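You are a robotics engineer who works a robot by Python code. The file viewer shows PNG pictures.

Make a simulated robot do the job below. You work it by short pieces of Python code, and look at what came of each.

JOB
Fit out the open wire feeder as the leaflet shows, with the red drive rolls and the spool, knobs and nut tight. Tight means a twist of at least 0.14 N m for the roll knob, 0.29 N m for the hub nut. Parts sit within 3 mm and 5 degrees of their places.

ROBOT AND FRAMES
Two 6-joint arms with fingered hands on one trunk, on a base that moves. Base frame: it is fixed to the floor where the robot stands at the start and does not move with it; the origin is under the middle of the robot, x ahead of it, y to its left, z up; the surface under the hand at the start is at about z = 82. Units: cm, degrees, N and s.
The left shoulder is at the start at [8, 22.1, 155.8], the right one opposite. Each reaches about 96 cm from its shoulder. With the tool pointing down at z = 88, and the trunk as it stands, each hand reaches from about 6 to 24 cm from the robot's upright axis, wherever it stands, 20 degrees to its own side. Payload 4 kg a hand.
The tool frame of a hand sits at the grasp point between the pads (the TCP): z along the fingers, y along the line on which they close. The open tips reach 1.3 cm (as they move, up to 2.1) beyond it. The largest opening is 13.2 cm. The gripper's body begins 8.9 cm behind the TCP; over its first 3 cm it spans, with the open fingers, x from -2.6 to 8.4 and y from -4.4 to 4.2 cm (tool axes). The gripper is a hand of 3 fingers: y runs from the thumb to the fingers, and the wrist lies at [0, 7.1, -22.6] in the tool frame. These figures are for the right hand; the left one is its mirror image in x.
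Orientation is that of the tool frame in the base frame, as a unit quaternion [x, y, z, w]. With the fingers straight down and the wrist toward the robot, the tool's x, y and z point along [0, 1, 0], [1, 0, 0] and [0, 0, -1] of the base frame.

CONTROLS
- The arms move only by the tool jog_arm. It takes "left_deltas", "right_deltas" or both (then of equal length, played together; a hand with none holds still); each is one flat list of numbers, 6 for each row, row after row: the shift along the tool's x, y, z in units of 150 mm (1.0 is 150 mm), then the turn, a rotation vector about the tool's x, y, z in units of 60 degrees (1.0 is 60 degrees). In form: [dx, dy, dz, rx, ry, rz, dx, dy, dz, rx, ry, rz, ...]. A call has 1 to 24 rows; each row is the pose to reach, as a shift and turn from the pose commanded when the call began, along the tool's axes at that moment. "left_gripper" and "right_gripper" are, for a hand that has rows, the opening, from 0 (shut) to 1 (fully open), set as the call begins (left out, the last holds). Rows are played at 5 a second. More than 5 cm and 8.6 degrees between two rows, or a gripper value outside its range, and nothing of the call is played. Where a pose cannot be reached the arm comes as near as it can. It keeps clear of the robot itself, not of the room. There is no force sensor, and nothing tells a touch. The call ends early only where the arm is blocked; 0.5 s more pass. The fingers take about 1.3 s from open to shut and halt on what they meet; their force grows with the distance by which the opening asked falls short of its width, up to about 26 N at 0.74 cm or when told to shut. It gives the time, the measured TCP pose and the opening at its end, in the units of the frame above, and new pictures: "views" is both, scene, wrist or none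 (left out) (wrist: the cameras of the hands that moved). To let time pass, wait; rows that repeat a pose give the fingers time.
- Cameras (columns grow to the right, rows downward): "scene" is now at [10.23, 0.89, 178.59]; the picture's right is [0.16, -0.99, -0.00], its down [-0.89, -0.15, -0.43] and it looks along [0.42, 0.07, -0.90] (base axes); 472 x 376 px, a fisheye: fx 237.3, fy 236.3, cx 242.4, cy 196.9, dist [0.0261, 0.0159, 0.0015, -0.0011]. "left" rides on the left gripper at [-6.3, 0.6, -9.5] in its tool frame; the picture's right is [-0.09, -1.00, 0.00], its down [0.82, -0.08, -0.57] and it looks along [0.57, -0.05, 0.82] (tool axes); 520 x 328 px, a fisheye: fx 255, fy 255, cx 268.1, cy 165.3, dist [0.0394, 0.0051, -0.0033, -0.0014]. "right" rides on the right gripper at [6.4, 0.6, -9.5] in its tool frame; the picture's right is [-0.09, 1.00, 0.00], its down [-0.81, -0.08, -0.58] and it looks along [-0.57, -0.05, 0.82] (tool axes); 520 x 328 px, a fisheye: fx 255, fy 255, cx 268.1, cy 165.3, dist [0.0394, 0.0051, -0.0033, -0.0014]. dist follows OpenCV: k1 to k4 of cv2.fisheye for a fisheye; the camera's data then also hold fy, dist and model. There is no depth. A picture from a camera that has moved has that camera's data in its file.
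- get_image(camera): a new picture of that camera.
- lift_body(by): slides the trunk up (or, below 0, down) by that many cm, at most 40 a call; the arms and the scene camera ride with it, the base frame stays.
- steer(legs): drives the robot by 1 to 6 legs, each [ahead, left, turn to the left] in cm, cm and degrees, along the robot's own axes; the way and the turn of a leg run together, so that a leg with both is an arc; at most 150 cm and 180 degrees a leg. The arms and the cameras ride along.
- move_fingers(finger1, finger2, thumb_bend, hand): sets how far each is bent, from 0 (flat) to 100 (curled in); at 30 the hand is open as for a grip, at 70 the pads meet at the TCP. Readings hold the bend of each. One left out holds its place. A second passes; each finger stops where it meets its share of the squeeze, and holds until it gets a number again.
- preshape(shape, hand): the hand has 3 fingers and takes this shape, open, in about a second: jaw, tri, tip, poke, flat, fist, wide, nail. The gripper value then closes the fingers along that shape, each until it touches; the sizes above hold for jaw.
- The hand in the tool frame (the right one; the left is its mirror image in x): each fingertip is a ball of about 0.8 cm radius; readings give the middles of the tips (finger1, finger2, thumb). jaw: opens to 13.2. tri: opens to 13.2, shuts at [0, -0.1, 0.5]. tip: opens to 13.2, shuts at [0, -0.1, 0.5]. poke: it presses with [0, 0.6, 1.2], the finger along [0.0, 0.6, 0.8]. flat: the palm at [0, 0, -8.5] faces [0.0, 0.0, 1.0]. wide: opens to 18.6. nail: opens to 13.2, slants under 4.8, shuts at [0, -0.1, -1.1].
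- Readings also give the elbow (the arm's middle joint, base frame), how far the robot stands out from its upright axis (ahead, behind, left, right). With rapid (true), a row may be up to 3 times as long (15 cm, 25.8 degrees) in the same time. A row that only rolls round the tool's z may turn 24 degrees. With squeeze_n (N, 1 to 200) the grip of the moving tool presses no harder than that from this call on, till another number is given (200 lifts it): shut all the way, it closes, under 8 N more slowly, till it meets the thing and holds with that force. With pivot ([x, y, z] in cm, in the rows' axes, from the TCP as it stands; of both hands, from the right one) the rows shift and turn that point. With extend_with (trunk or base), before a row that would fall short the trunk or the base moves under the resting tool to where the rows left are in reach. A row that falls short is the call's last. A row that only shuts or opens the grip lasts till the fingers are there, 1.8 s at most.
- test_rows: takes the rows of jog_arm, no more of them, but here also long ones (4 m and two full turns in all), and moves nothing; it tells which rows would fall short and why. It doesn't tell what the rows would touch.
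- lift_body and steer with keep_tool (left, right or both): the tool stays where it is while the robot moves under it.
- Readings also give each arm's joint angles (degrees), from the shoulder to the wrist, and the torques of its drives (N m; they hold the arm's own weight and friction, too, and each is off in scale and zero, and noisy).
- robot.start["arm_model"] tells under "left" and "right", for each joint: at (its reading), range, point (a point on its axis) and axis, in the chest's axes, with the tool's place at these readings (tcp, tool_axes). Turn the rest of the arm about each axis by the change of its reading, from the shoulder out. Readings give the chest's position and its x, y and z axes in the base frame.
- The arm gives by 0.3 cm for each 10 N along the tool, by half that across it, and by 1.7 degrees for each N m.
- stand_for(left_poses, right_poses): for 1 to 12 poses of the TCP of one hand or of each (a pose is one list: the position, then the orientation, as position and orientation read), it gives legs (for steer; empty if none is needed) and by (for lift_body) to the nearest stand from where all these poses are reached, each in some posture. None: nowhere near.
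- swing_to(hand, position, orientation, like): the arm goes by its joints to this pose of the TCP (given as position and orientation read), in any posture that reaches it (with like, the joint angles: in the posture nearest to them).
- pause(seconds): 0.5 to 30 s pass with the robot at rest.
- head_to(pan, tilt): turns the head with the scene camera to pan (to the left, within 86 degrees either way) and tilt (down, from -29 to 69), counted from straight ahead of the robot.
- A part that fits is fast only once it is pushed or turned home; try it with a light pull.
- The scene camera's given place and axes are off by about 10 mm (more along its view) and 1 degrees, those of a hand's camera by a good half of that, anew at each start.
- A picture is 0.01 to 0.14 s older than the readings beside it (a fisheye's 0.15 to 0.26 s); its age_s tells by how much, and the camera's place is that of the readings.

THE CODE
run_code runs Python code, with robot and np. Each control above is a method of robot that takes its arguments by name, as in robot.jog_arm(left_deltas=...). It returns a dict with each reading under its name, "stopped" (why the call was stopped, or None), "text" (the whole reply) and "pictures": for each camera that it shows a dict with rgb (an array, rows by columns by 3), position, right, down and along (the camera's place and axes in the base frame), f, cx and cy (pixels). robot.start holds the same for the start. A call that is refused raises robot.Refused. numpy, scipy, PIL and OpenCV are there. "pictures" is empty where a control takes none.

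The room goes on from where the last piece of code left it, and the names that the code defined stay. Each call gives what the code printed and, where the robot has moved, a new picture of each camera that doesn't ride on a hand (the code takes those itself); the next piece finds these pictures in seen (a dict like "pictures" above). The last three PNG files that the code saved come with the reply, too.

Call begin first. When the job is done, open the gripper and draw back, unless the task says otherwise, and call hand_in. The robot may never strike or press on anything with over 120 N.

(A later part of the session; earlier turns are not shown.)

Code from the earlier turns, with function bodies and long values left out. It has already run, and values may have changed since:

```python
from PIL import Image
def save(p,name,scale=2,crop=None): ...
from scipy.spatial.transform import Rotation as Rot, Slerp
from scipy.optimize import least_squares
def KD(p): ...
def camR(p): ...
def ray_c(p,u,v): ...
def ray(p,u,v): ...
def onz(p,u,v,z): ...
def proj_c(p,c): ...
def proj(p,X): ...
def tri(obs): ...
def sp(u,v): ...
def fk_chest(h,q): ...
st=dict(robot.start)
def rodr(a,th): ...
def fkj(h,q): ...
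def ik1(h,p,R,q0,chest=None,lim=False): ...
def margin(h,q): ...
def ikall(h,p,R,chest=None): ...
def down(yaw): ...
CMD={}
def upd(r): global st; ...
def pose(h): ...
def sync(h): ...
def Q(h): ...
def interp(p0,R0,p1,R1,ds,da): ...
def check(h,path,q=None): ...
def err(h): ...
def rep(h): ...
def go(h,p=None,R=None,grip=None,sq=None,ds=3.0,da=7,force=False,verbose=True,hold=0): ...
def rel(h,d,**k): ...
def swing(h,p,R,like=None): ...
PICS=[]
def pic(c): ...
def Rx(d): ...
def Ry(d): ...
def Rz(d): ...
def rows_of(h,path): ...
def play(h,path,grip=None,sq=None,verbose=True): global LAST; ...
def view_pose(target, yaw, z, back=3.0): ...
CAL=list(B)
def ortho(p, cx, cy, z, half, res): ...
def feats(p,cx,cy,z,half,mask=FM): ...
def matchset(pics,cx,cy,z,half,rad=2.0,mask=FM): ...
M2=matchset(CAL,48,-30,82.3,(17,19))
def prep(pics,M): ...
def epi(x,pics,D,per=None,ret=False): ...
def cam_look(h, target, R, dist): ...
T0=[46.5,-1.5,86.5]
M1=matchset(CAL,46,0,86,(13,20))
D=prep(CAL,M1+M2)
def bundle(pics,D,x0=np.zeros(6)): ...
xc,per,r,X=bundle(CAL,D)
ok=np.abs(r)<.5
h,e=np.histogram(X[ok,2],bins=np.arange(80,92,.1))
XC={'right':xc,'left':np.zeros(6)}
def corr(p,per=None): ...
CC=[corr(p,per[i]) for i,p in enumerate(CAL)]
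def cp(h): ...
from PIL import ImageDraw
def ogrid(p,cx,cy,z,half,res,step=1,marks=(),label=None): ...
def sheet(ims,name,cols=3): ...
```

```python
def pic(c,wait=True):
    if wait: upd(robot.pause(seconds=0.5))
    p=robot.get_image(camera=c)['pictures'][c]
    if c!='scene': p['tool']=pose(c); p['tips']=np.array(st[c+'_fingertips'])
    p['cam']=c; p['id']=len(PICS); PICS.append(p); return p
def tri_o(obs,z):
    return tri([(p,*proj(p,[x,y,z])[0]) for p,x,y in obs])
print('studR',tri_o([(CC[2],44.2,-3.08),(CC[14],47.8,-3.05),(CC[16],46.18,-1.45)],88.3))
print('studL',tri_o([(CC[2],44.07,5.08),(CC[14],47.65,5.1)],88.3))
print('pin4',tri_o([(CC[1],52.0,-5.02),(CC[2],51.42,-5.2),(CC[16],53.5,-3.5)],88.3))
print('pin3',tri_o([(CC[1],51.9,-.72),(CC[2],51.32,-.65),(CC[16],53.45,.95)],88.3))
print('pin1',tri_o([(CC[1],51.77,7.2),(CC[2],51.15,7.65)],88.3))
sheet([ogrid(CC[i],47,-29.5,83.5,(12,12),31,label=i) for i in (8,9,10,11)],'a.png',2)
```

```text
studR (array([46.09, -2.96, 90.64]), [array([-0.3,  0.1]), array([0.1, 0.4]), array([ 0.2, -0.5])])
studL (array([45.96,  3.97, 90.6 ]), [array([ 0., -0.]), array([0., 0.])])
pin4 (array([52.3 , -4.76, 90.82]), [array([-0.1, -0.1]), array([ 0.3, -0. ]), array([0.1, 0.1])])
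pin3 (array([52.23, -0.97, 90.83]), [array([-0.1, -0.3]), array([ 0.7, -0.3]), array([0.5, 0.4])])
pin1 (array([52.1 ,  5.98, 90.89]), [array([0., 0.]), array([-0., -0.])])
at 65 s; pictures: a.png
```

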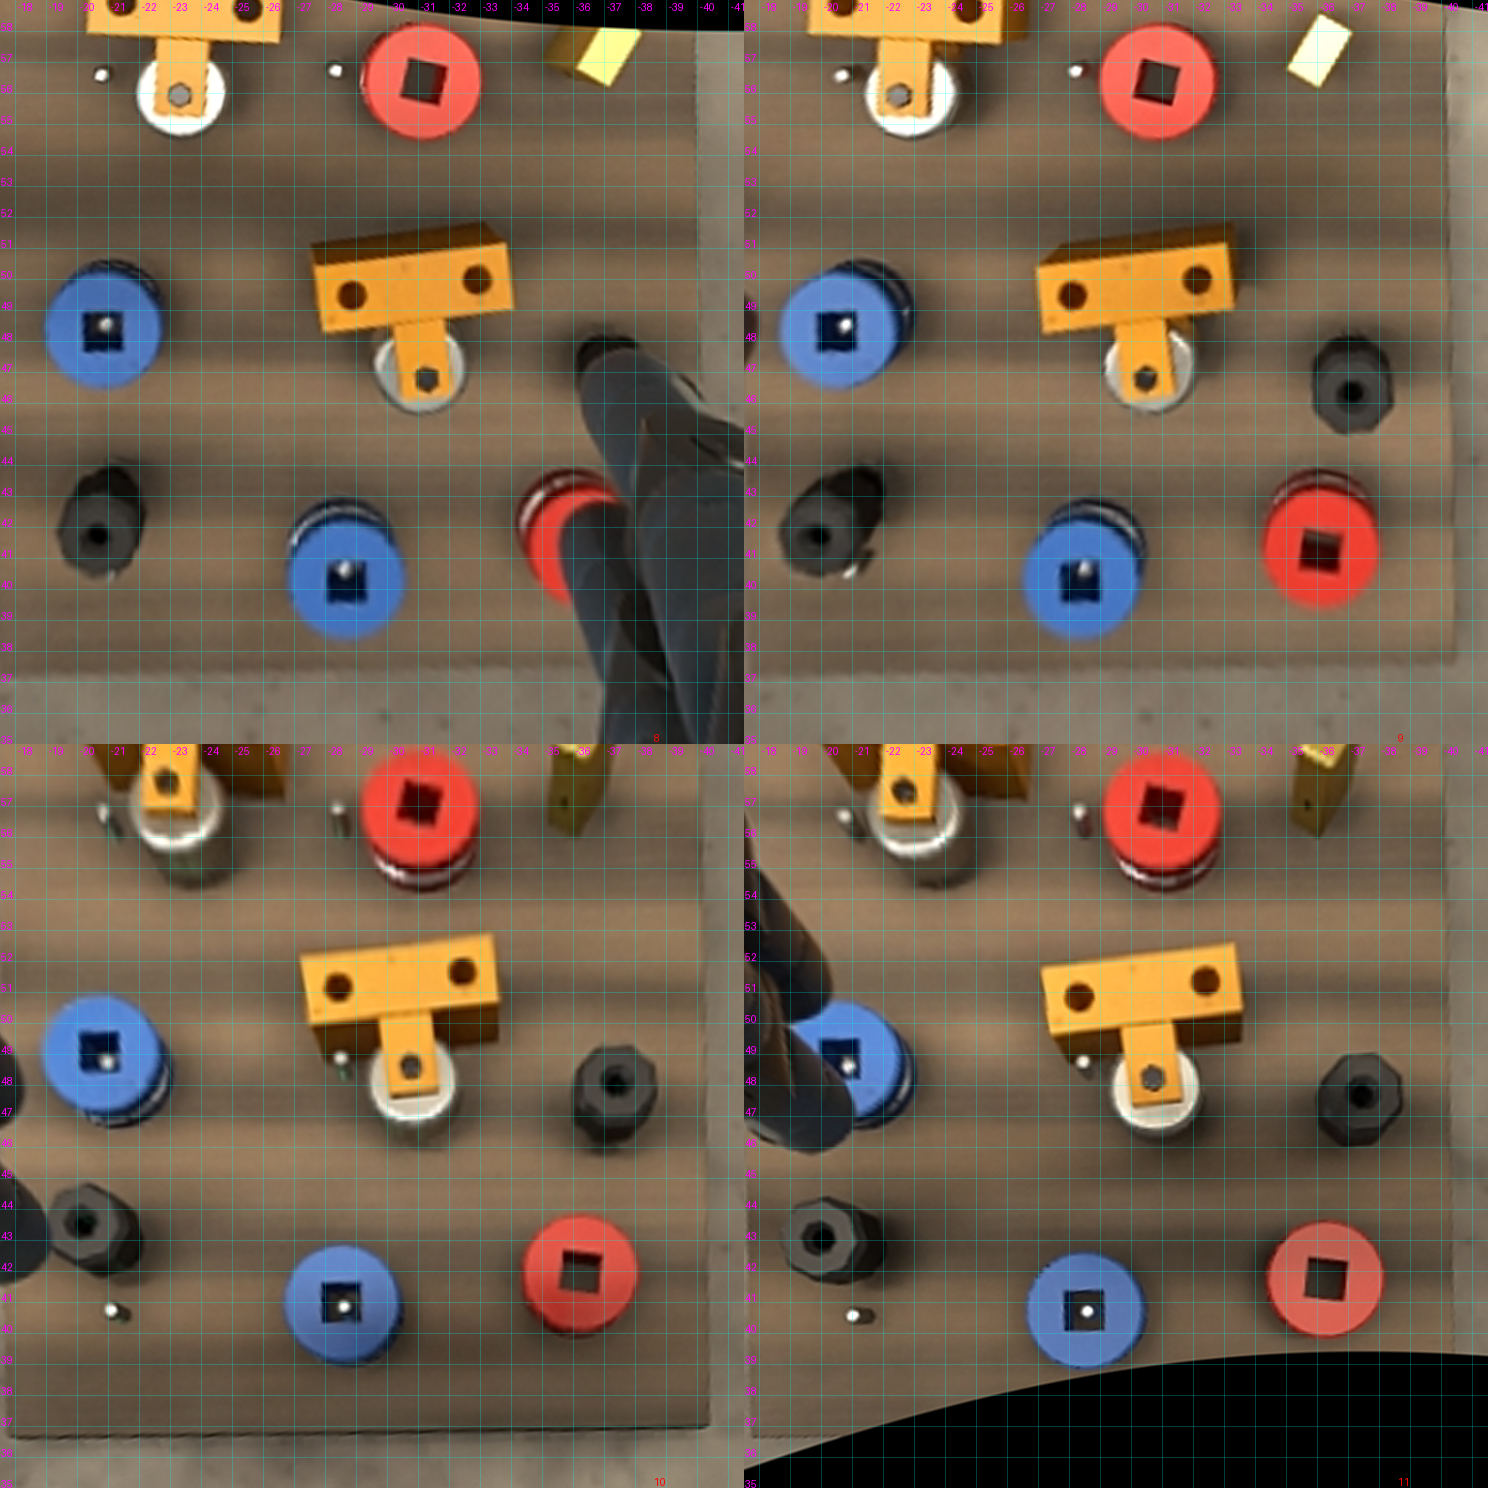

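```python
def T(lst,cx=47,cy=-29.5,z=83.5,half=12,res=31):
    hx,hy=(half,half) if np.isscalar(half) else half
    return tri_o([(CC[i] if np.isscalar(i) else i,cx+hx-v/res,cy+hy-u/res) for i,u,v in lst],z)
print('rollA',T([(9,577,551),(10,581,527),(11,582,535)]))
print('rollB',T([(8,424,81),(9,413,81),(10,420,59),(11,418,64)]))
print('knob1',T([(9,608,392),(10,617,338),(11,617,352)]))
print('knob2',T([(8,98,536),(9,74,536),(10,84,480),(11,77,494)]))
print('arm1L',T([(8,352,295),(9,328,295),(10,339,243),(11,335,253)]))
print('arm1R',T([(8,477,280),(9,453,280),(10,462,228),(11,461,237)]))
print('peg',T([(8,336,70),(9,332,70),(10,337,65),(11,335,68)]))
print('boardcorner',T([(9,712,660),(10,709,682)]))
sheet([ogrid(CC[i],57,-36,85.0,3,80,label=i) for i in (8,9,10,11)]+[ogrid(CC[i],57,-36,82.7,3,80,label=i) for i in (8,9,10,11)],'a.png',4)
```

```text
rollA (array([ 41.74, -36.14,  84.17]), [array([0.4, 0.1]), array([ 0.1, -0.5]), array([0.3, 0.8])])
rollB (array([ 56.46, -31.04,  84.1 ]), [array([0.1, 0. ]), array([ 0.9, -0.2]), array([ 0.6, -0.2]), array([0.1, 0.4])])
knob1 (array([ 47.15, -37.08,  84.94]), [array([0.6, 0.1]), array([ 0.5, -0.7]), array([0.1, 1. ])])
knob2 (array([ 42.88, -21.01,  85.  ]), [array([ 0.1, -0. ]), array([ 0.4, -0.1]), array([ 0.8, -0.3]), array([-0.3,  0.7])])
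arm1L (array([ 50.09, -28.66,  84.91]), [array([0.1, 0. ]), array([ 0.9, -0.2]), array([ 0.8, -0.2]), array([-0.1,  0.5])])
arm1R (array([ 50.55, -32.42,  84.92]), [array([-0.1,  0.1]), array([ 0.7, -0.1]), array([ 0.4, -0.1]), array([0.1, 0.4])])
peg (array([ 56.75, -28.33,  83.63]), [array([0.1, 0. ]), array([ 0.8, -0.2]), array([ 0.6, -0.1]), array([-0. ,  0.4])])
boardcorner (array([ 37.07, -40.6 ,  82.83]), [array([-0.1, -0. ]), array([-0.1, -0. ])])
at 65 s; pictures: a.png
```

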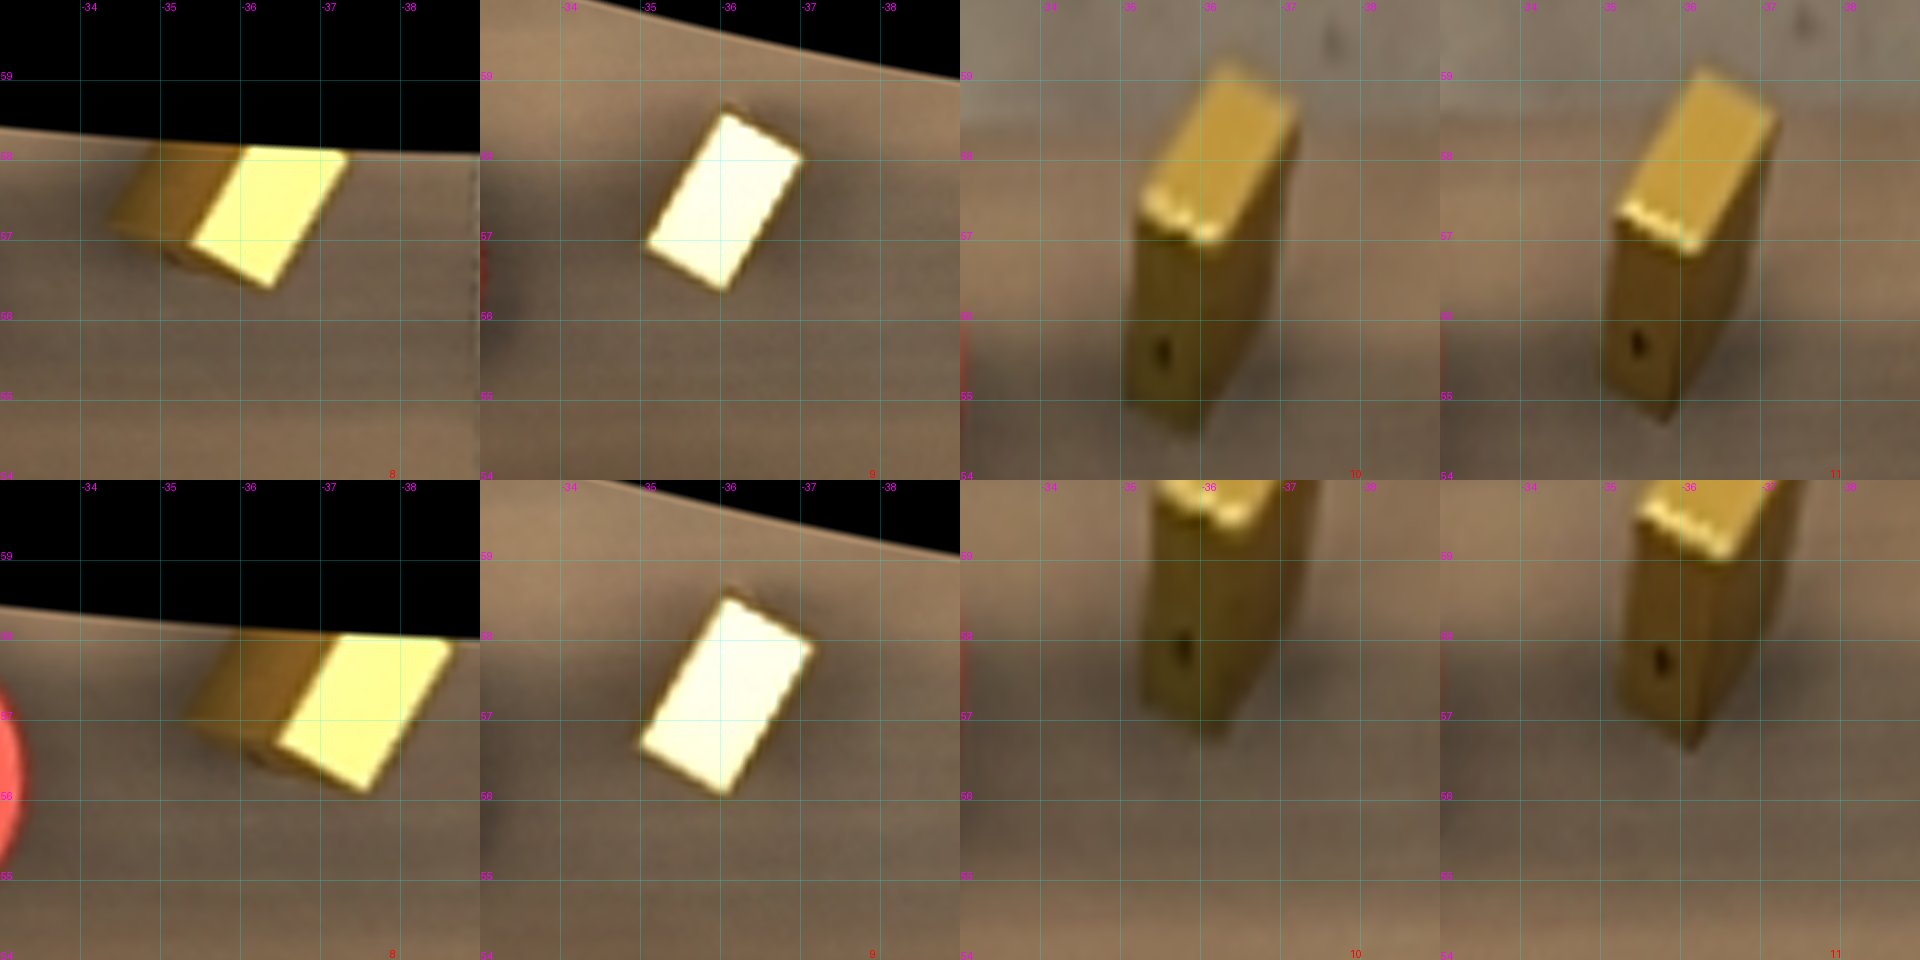

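```python
def grip(h,g,sq=None,n=1):
    return play(h,[CMD[h]]*n,grip=g,sq=sq,verbose=False)
def tips(h): print('w',st[h+'_gripper_width'],st[h+'_shape'],st[h+'_bend'],st[h+'_fingertips'])
ims=[]
for sh in ['jaw','tri','tip','nail']:
    upd(robot.preshape(shape=sh,hand='right')); tips('right')
    for g in (0.5,0.3,0.15,0.0):
        grip('right',g); tips('right')
        if g in(0.15,): ims.append(Image.fromarray(pic('right')['rgb']).resize((780,492),Image.LANCZOS))
sheet(ims,'a.png',2)
```

```text
w 13.16 jaw [30.0, 30.0, 30.0] [[1.24, 7.44, 0.46], [-1.24, 7.31, 0.55], [0.0, -7.48, 0.47]]
w 6.6 jaw [50.0, 50.0, 50.0] [[1.1, 4.1, 0.53], [-1.18, 4.09, 0.49], [-0.05, -4.17, 0.34]]
w 3.67 jaw [60.0, 60.0, 59.0] [[1.21, 2.53, 0.46], [-1.15, 2.44, 0.51], [0.05, -2.51, 0.24]]
w 1.95 jaw [65.0, 65.0, 64.0] [[1.22, 1.65, 0.44], [-1.19, 1.63, 0.47], [0.04, -1.82, 0.38]]
w 0.0 jaw [72.0, 72.0, 71.0] [[1.26, 0.4, 0.45], [-1.26, 0.37, 0.38], [-0.08, -0.07, 0.1]]
w 13.05 tri [33.0, 33.0, 31.0] [[1.17, 6.76, 0.71], [-1.23, 6.72, 0.76], [0.05, -6.61, 0.73]]
w 6.54 tri [50.0, 50.0, 50.0] [[1.27, 4.1, 0.51], [-1.13, 4.15, 0.56], [0.03, -4.17, 0.38]]
w 3.85 tri [59.0, 59.0, 58.0] [[1.19, 2.66, 0.51], [-1.16, 2.66, 0.6], [0.0, -2.77, 0.39]]
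w 1.98 tri [64.0, 65.0, 64.0] [[1.12, 1.76, 0.46], [-1.16, 1.74, 0.52], [0.0, -2.03, 0.41]]
w 0.0 tri [73.0, 73.0, 74.0] [[1.21, 0.12, 0.31], [-1.18, 0.26, 0.27], [-0.01, 0.03, -0.02]]
w 13.13 tip [34.0, 33.0, 30.0] [[1.23, 6.76, 0.87], [-1.22, 6.83, 0.7], [-0.03, -6.78, 0.69]]
w 6.52 tip [50.0, 50.0, 50.0] [[1.18, 3.93, 0.5], [-1.13, 4.09, 0.53], [0.03, -4.26, 0.42]]
w 3.79 tip [60.0, 59.0, 59.0] [[1.21, 2.53, 0.45], [-1.25, 2.6, 0.43], [0.03, -2.58, 0.3]]
w 1.92 tip [65.0, 64.0, 65.0] [[1.17, 1.63, 0.56], [-1.26, 1.75, 0.58], [0.04, -1.56, 0.35]]
w 0.01 tip [73.0, 73.0, 74.0] [[1.16, 0.1, 0.37], [-1.19, 0.15, 0.41], [-0.02, -0.16, 0.08]]
w 13.12 nail [33.0, 35.0, 30.0] [[1.25, 6.79, 0.73], [-1.16, 6.54, 0.81], [-0.02, -7.11, 0.62]]
w 6.6 nail [51.0, 51.0, 48.0] [[1.22, 4.18, 0.1], [-1.21, 3.95, 0.03], [0.01, -4.05, -0.02]]
w 3.99 nail [62.0, 61.0, 48.0] [[1.23, 2.88, -1.08], [-1.22, 2.9, -1.02], [0.03, -2.93, -1.26]]
w 1.93 nail [70.0, 70.0, 49.0] [[1.19, 1.83, -1.1], [-1.27, 1.72, -1.11], [-0.01, -1.9, -1.12]]
w 0.0 nail [77.0, 77.0, 63.0] [[1.23, 0.27, -1.33], [-1.17, 0.33, -1.39], [-0.01, -0.19, -1.51]]
at 93 s; pictures: scene, a.png
```

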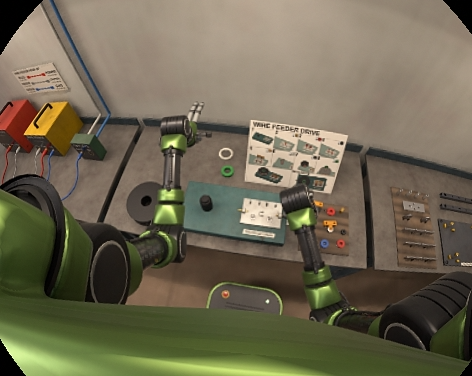

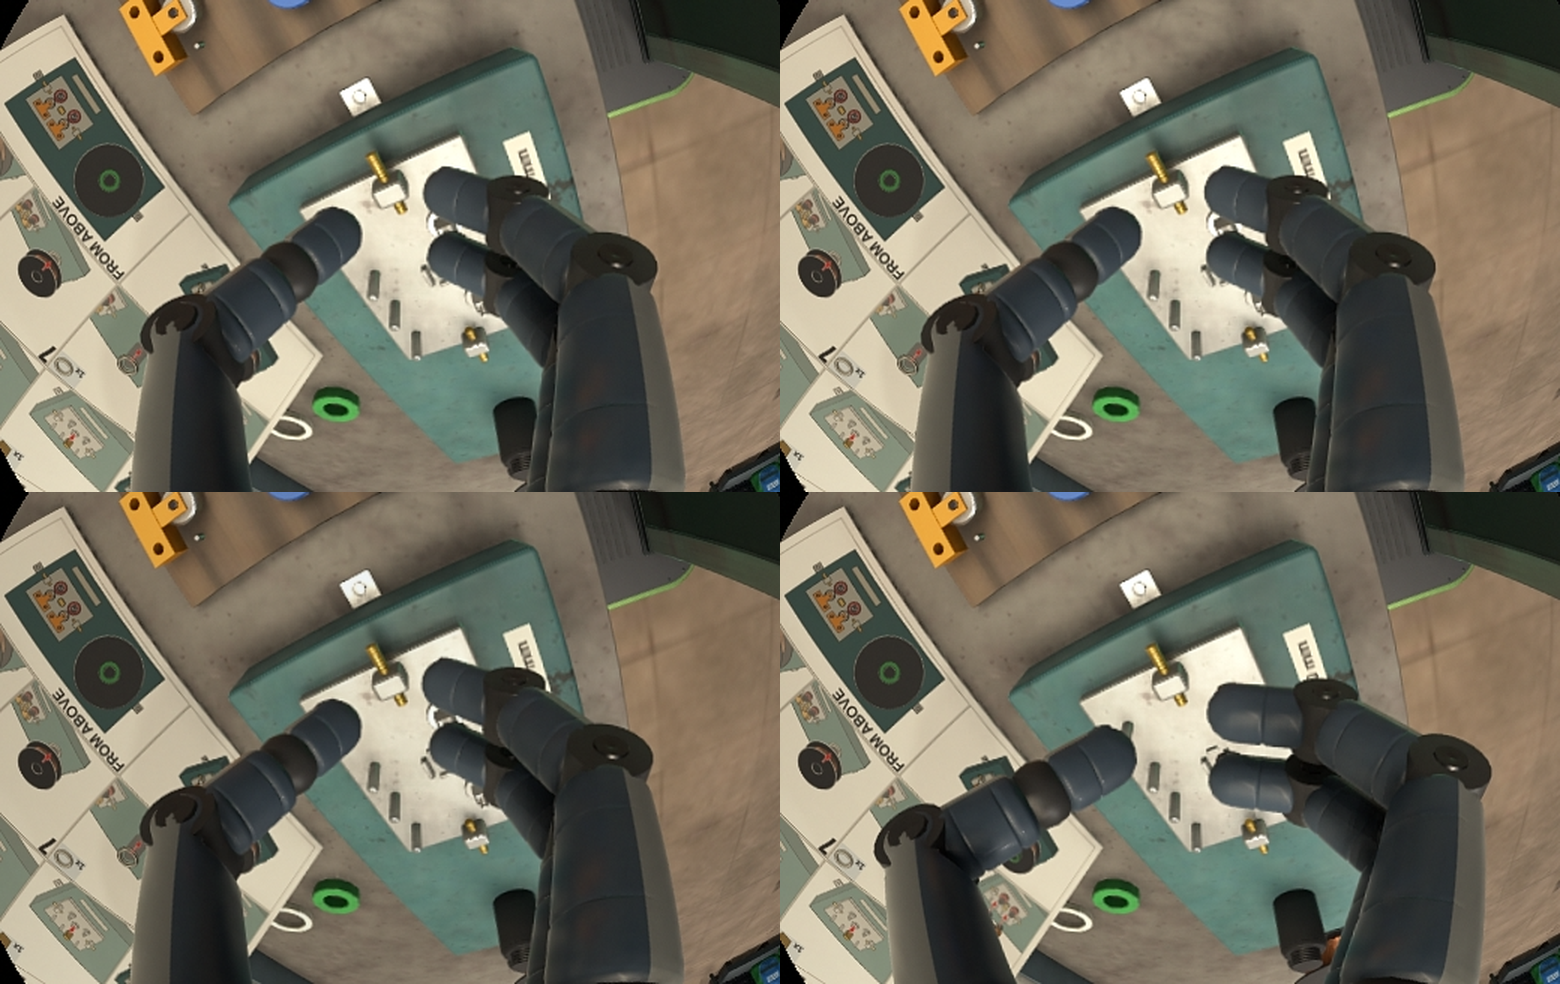

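```python
upd(robot.preshape(shape='jaw',hand='right')); grip('right',0.3)
for z in (85.5,90,95):
    print([(round(margin('right',q)),np.round(q).astype(int).tolist()) for q in ikall('right',[57.5,-36,z],down(59.2))])
go('right',[50,-32,98],down(110))
go('right',[54,-35,93],down(80)); G=[cp('right')]
go('right',[57.5,-36,90],down(59.2)); G.append(cp('right'))
save(G[1],'b.png',3)
sheet([ogrid(p,57.5,-36,85.7,2.5,100,step=.5) for p in G+[CC[9],CC[11]]],'a.png',2)
```

```text
[(15, [9, 40, 0, 17, -37, -78, -53]), (15, [9, 40, 0, 17, 143, 78, 127]), (5, [9, 45, 0, 7, -38, -74, -49])]
[(23, [9, 30, 0, 45, -36, -92, -63]), (20, [9, 30, 0, 45, 144, 92, 117])]
[(14, [9, 26, 0, 59, 143, 101, 110]), (14, [9, 26, 0, 59, -37, -101, -70]), (-37, [9, 71, 0, -35, -42, -62, -38])]
r p [ 50.02 -31.98  98.08] yaw 110.0 err [0.02 0.02 0.08] [-0.25  0.07  0.04] w 4.0 q [   5    2    0   98  -36  -82 -116] t 101.4
r p [ 53.91 -34.94  92.92] yaw 79.9 err [-0.09  0.06 -0.08] [-0.21  0.25 -0.1 ] w 4.0 q [  7  15   0  73 -40 -91 -87] t 102.8
r p [ 57.5  -36.04  89.99] yaw 59.4 err [ 0.   -0.04 -0.01] [ 0.22 -0.06  0.17] w 4.0 q [  8  28   0  48 -36 -93 -64] t 104.5
at 105 s; pictures: scene, b.png, a.png
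```

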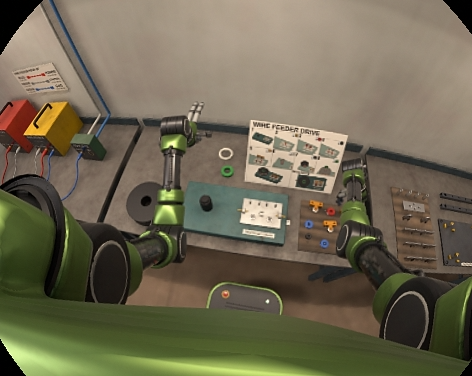

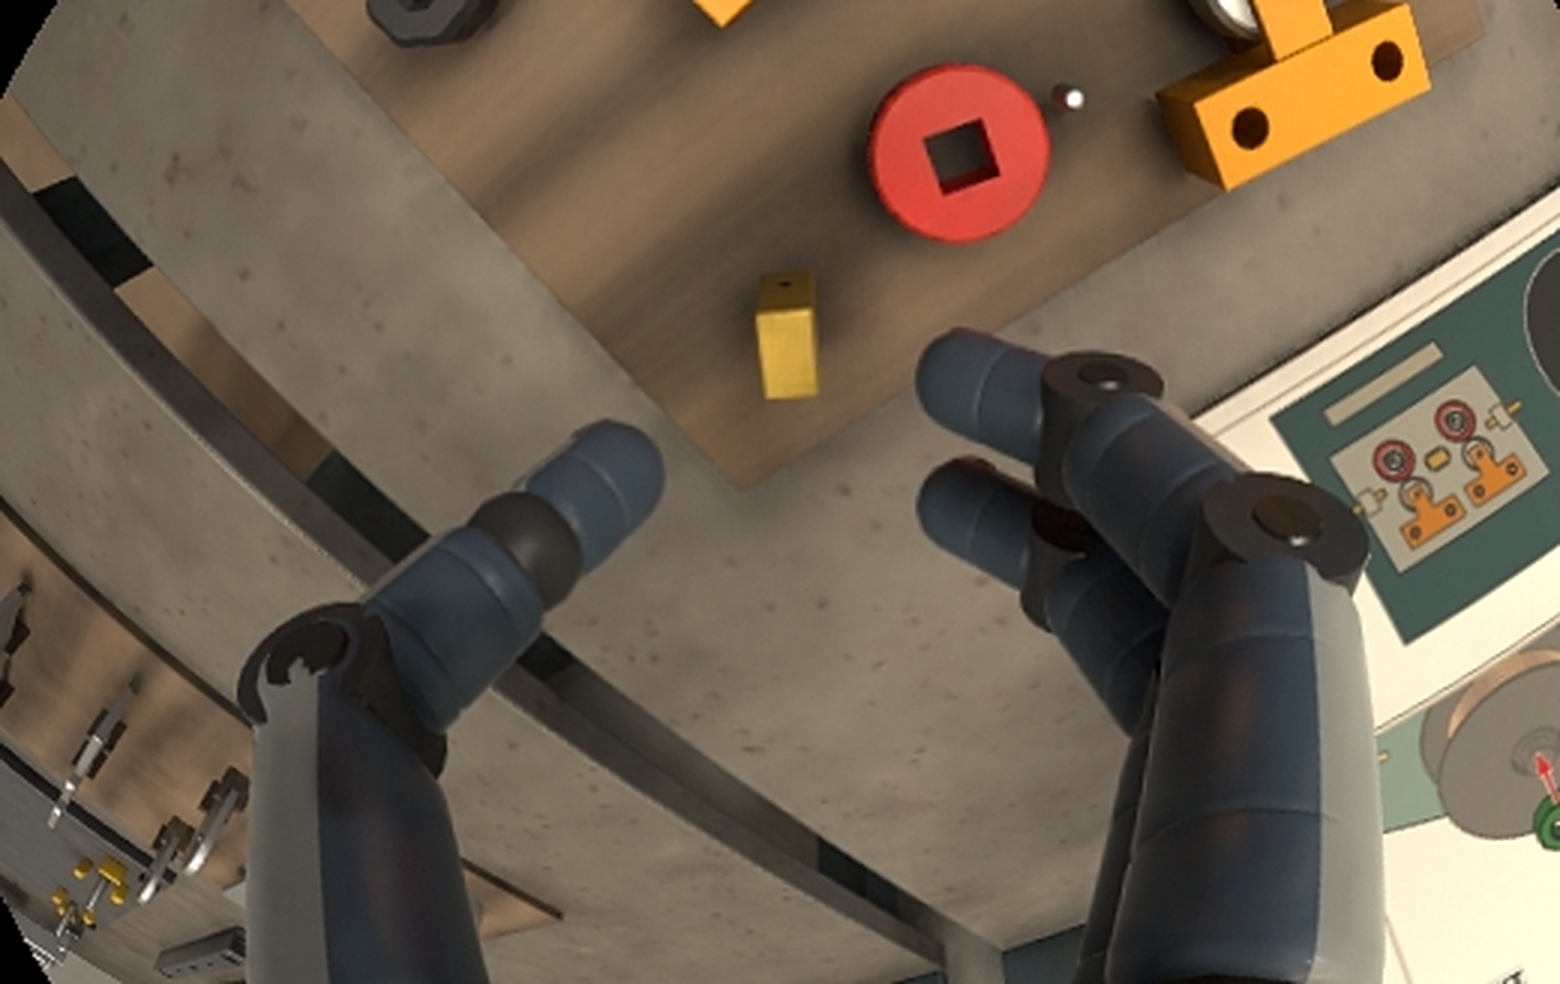

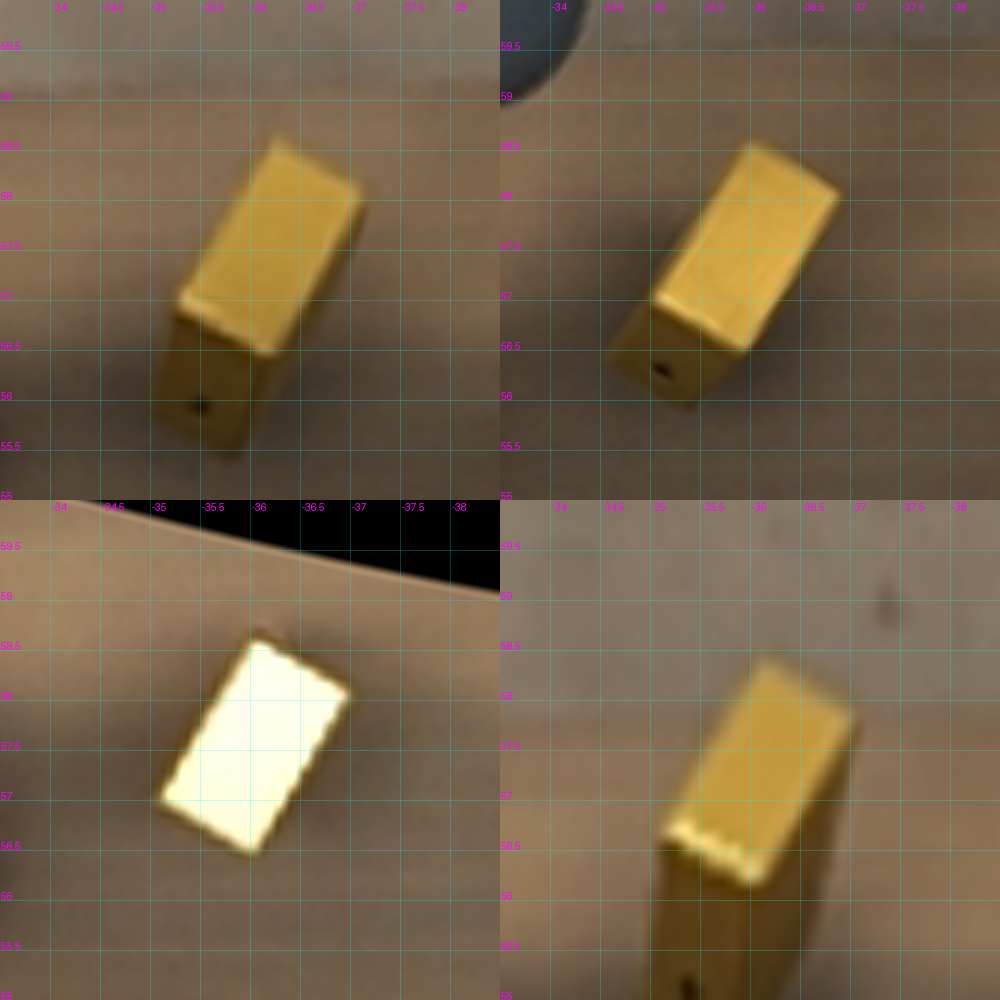

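```python
grip('right',0.22)
go('right',[57.58,-36.02,85.4],down(59.3),ds=1.0)
p=cp('right'); save(p,'a.png',5,(170,70,370,230)); tips('right'); print(st['chest position'])
```

```text
r p [ 57.82 -36.21  85.26] yaw 59.4 err [ 0.24 -0.19 -0.14] [0.14 0.08 0.07] w 2.94 q [  8  38   0  21 -37 -79 -54] t 107.5
w 2.94 jaw [61.0, 61.0, 61.0] [[1.21, 2.21, 0.52], [-1.22, 2.15, 0.51], [-0.03, -2.28, 0.49]]
[0.62, 0.07, 155.82]
at 108 s; pictures: scene, a.png
```

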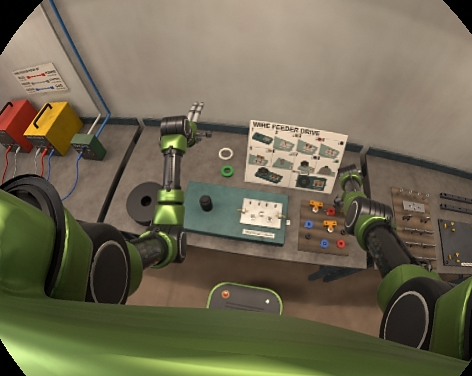

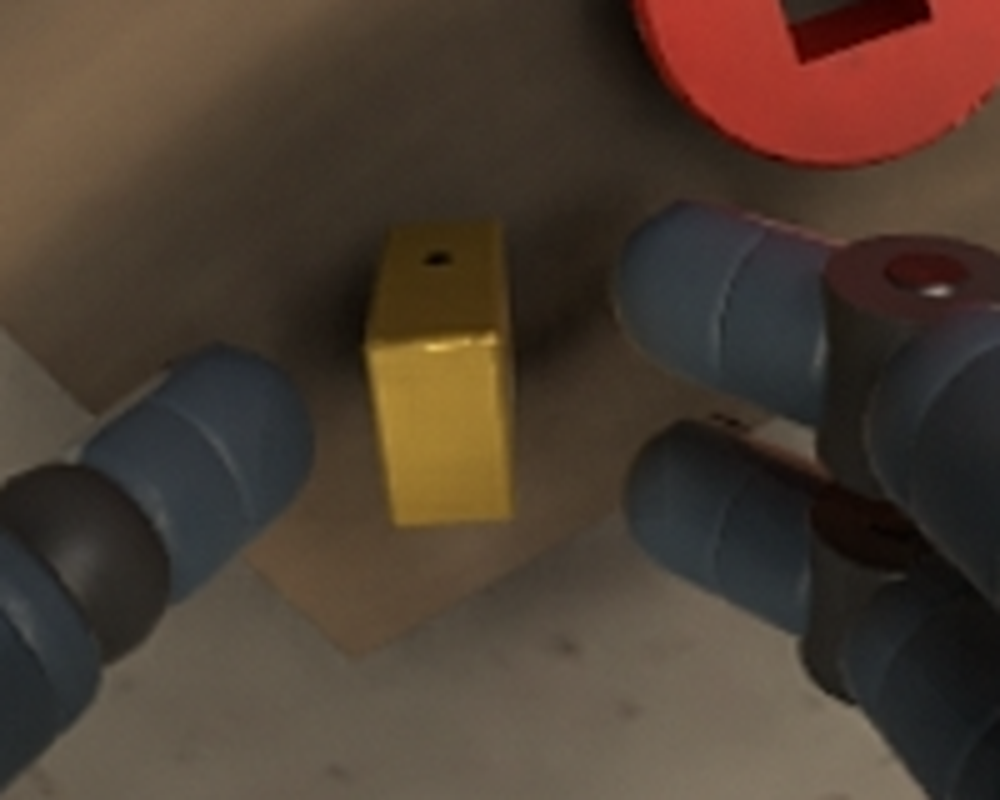

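```python
def camtool(h):
    # calibrated camera in the tool frame, averaged over all pictures
    ps=[p for p in PICS if p['cam']==h]; os_=[];Rs=[]
    for p in ps:
        t,R=p['tool']; os_.append(R.T@(p['position']-t)); Rs.append(R.T@camR(p))
    o=np.median(os_,0); R0=Rot.from_matrix(Rs).mean().as_matrix()
    print('spread',np.std(os_,0),np.degrees((Rot.from_matrix(Rs)*Rot.from_matrix(R0).inv()).as_rotvec()).std(0))
    x=XC[h]; return o+R0@x[:3],R0@Rot.from_rotvec(np.radians(x[3:6])).as_matrix()
CT={'right':camtool('right')}; print(CT)
def intool(p):
    o,R=CT[p['cam']]; q=dict(p); q.update(position=o,right=R[:,0],down=R[:,1],along=R[:,2]); return q
def toolof(p):
    o,R=CT[p['cam']]; Rt=camR(p)@R.T; return p['position']-Rt@o,Rt
def big(u,v,scale,crop): return ((u+.5)/scale-.5+crop[0],(v+.5)/scale-.5+crop[1])
def over(p,lines,scale=5,crop=(170,70,370,230),name=None,cols=None,gain=1.0):
    a=p['rgb'] if gain==1 else (255*(p['rgb']/255.)**(1/gain)).astype(np.uint8)
    im=Image.fromarray(a).crop(crop); im=im.resize((int(im.width*scale),int(im.height*scale)),Image.LANCZOS); d=ImageDraw.Draw(im)
    for k,L in enumerate(lines):
        uv=(proj(p,L)-crop[:2]+.5)*scale-.5; c=cols[k] if cols else (0,255,0)
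        if len(uv)==1: u,v=uv[0]; d.line([(u-4,v),(u+4,v)],fill=c); d.line([(u,v-4),(u,v+4)],fill=c)
        else: d.line([tuple(a) for a in uv],fill=c)
    if name: im.save(name)
    return im
def circ(c,r,R=np.eye(3),n=48,ph=0):
    a=np.linspace(0,2*np.pi,n+1)+np.radians(ph); return np.array(c)+np.c_[r*np.cos(a),r*np.sin(a),0*a]@R.T
def rect(c,a,b,R=np.eye(3)):
    return np.array(c)+np.array([[a,b,0],[a,-b,0],[-a,-b,0],[-a,b,0],[a,b,0]])/2@R.T
def ball(p,c,r):
    d=np.array(c)-p['position']; d/=np.linalg.norm(d); x=np.cross(d,[1,0,0.3]); x/=np.linalg.norm(x); return circ(c,r,np.c_[x,np.cross(d,x),d])
def fitpose(p,model,uv,c0,R0,w=None):
    model=np.array(model,float); uv=np.array(uv,float)
    def f(x):
        R=Rot.from_rotvec(np.radians(x[3:])).as_matrix()@R0
        r=(proj(p,model@R.T+c0+x[:3])-uv).ravel()/.3
        return r if w is None else np.r_[r,x/np.array(w)]
    s=least_squares(f,np.zeros(6)); x=s.x
    print('fit c',c0+x[:3],'rot',x[3:],'res',np.round(s.fun[:2*len(uv)]*.3,1))
    return c0+x[:3],Rot.from_rotvec(np.radians(x[3:])).as_matrix()@R0
cr=(170,70,370,230); pt=intool(p)
GM=[[.9,-.5,0],[.9,.5,0],[-.9,.5,0],[-.9,-.5,0],[.9,-.5,2.6],[.9,.5,2.6]]
uv=[big(*a,5,cr) for a in [(367,345),(503,337),(512,520),(395,526),(390,228),(500,220)]]
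c,R=fitpose(pt,GM,uv,np.array([0,0,-.2]),np.eye(3),[1,1,.05,.3,.3,5])
over(pt,[rect(c,1.8,1.0,R),rect(c+R@[0,0,2.6],1.8,1.0,R)]+[ball(pt,t,.8) for t in p['tips']],name='a.png')
```

```text
spread [0.11 0.1  0.09] [0.07 0.09 0.07]
{'right': (array([ 6.26,  0.84, -9.73]), array([[-0.09, -0.82, -0.57],
       [ 1.  , -0.07, -0.06],
       [ 0.01, -0.57,  0.82]]))}
fit c [ 0.33 -0.17 -0.5 ] rot [ 0.29 -0.73  1.22] res [ 1.6  0.6 -1.6  0.7 -0.7 -0.6  0.6 -0.6  1.2 -0.4 -1.  -0.1]
at 108 s; pictures: a.png
```

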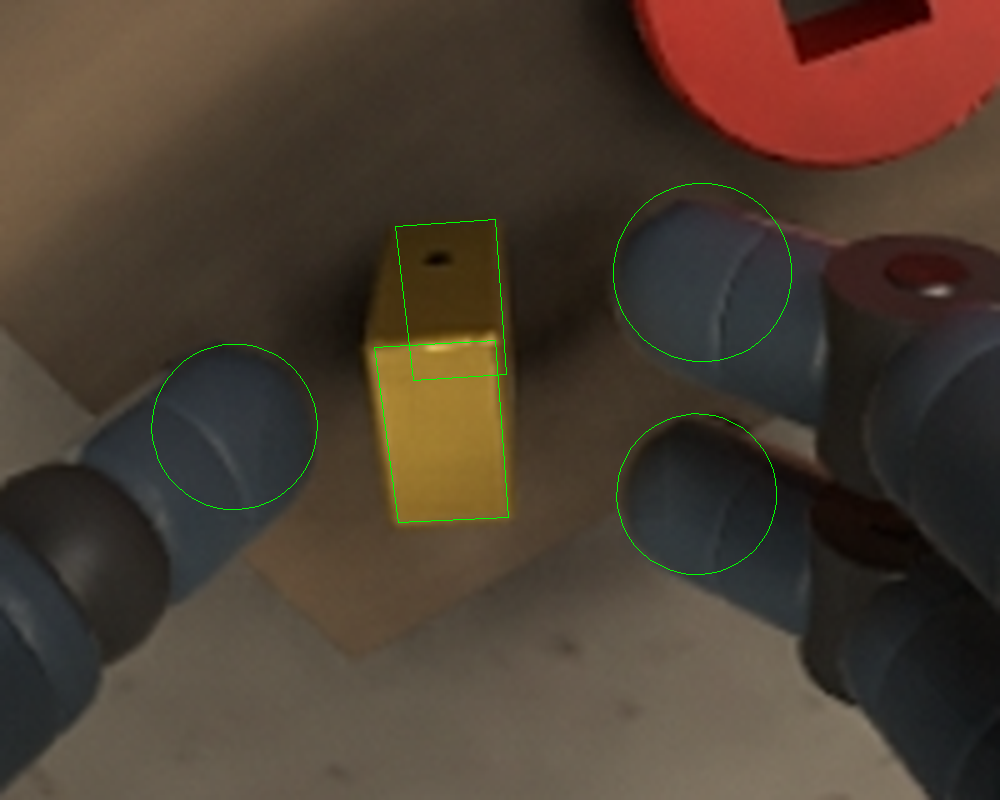

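```python
t,Rt=toolof(p); print('cam-derived tool',t,'cmd',CMD['right'][0],'read',p['tool'][0])
for q in G: print(toolof(q)[0],q['tool'][0])
def GMf(l,w,h): return np.array([[l/2,-w/2,0],[l/2,w/2,0],[-l/2,w/2,0],[-l/2,-w/2,0],[l/2,-w/2,h],[l/2,w/2,h]])
def f(x): return (proj(pt,GMf(*x[3:6])@Rz(x[2]).T+[x[0],x[1],-.2])-uv).ravel()
s=least_squares(f,[0,0,0,1.8,1.1,2.6]); print(s.x,s.fun)
print(t+Rt@[s.x[0],s.x[1],-.2])
```

```text
cam-derived tool [ 57.83 -36.09  85.12] cmd [ 57.58 -36.02  85.4 ] read [ 57.8  -36.2   85.25]
[ 53.98 -35.06  93.05] [ 53.88 -34.93  92.95]
[ 57.65 -35.87  89.86] [ 57.54 -36.04  89.97]
[ 0.13 -0.2   1.24  1.94  1.13  2.49] [ 0.26 -0.03 -0.47  0.    0.38  0.01 -0.33  0.01  0.04 -0.09  0.15  0.1 ]
[ 57.62 -36.2   85.32]
at 108 s; pictures: none, as the robot has not moved
```

```python
def relt(h,d,**k): return go(h,CMD[h][0]+CMD[h][1]@np.array(d,float),**k)
relt('right',[.17,-.17,0])
grip('right',0,sq=10,n=3); tips('right'); rep('right')
a=cp('right')
rel('right',[0,0,3],ds=.8)
b=cp('right'); tips('right')
sheet([over(intool(q),[rect([0,0,-.2],1.9,1.1),rect([0,0,2.3],1.9,1.1)],4) for q in (a,b)],'a.png')
```

```text
r p [ 57.37 -36.1   85.46] yaw 59.5 err [ 0.02 -0.02  0.06] [0.14 0.08 0.21] w 2.94 q [  9  35   0  28 -37 -82 -56] t 109.4
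w 0.93 jaw [68.0, 69.0, 67.0] [[1.22, 1.02, 0.46], [-1.23, 1.18, 0.51], [-0.01, -1.3, 0.33]]
r p [ 57.4  -36.11  85.45] yaw 59.4 err [ 0.05 -0.03  0.05] [ 0.   -0.    0.07] w 0.93 q [  9  35   0  28 -37 -82 -56] t 111.1
r p [ 57.31 -36.2   88.29] yaw 59.4 err [-0.04 -0.12 -0.11] [ 0.   -0.    0.07] w 0.93 q [  9  29   0  43 -36 -90 -62] t 113.6
w 0.93 jaw [68.0, 69.0, 67.0] [[1.22, 1.02, 0.46], [-1.23, 1.18, 0.51], [-0.01, -1.3, 0.33]]
at 114 s; pictures: scene, a.png
```

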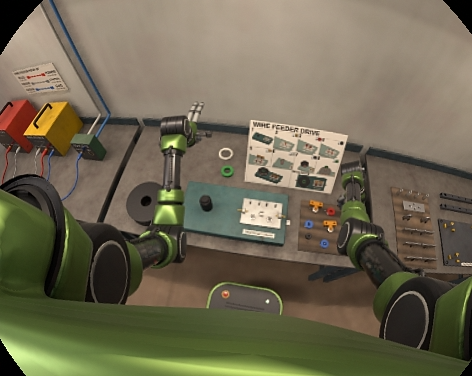

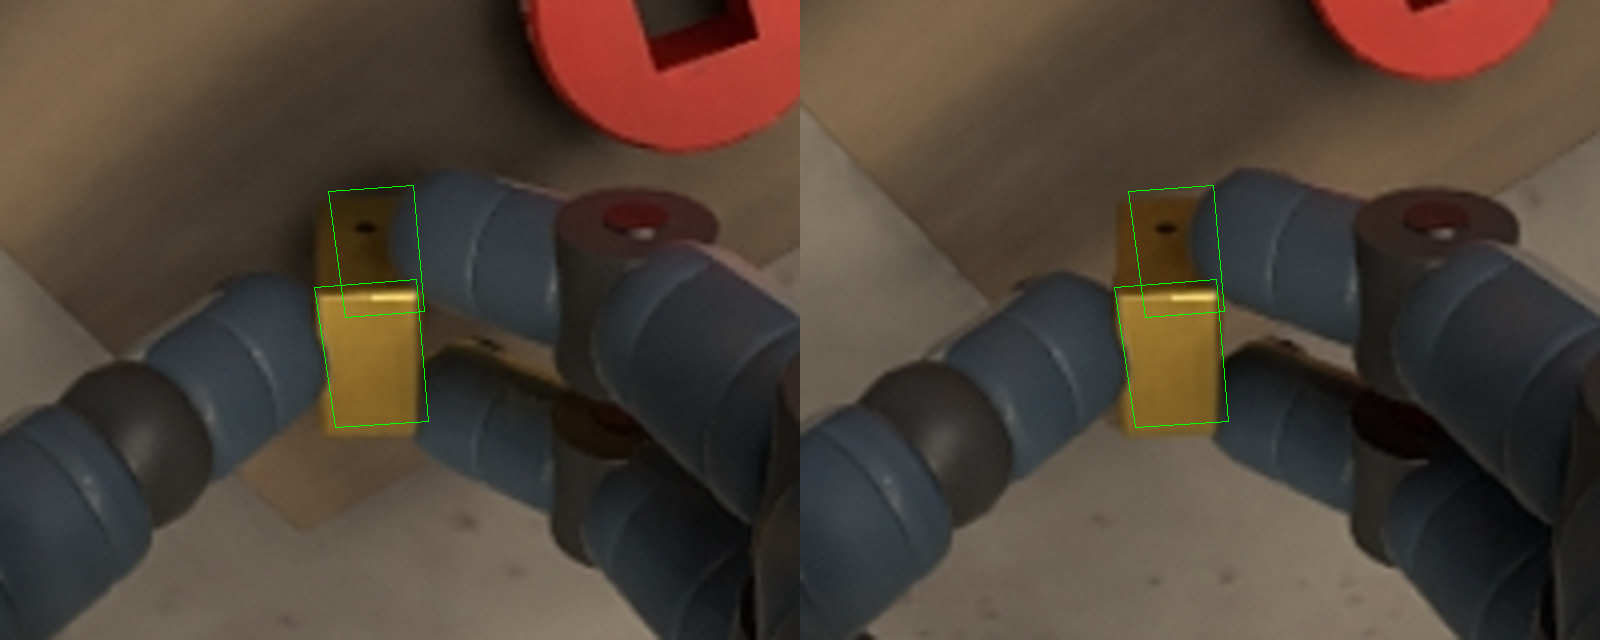

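```python
go('right',[54,-35,97],down(75))
go('right',[48,-20,99],down(150))
go('right',[47.9,0.5,96],down(181.3))
p=cp('right'); tips('right')
cr=(220,100,310,200)
sheet([over(intool(p),[],9,cr),over(intool(b),[],9,cr,gain=1.5)],'a.png'); save(p,'b.png',3)
```

```text
r p [ 53.8  -35.11  97.06] yaw 74.7 err [-0.2  -0.11  0.06] [ 0.1  -0.13 -0.29] w 0.0 q [  8  15   0  80 -40 -99 -87] t 115.5
r p [ 48.09 -19.96  99.06] yaw 149.8 err [0.09 0.04 0.06] [-0.02  0.26 -0.16] w 0.0 q [ -10   -6    0  108  -26  -71 -139] t 118.5
r p [47.92  0.35 96.01] yaw 180.9 err [ 0.02 -0.15  0.01] [-0.    0.16 -0.41] w 0.0 q [ -34    2    0   95  -23  -64 -143] t 120.9
w 0.0 jaw [72.0, 72.0, 70.0] [[1.19, 0.22, 0.43], [-1.13, 0.15, 0.52], [-0.01, -0.51, 0.28]]
at 122 s; pictures: scene, a.png, b.png
```

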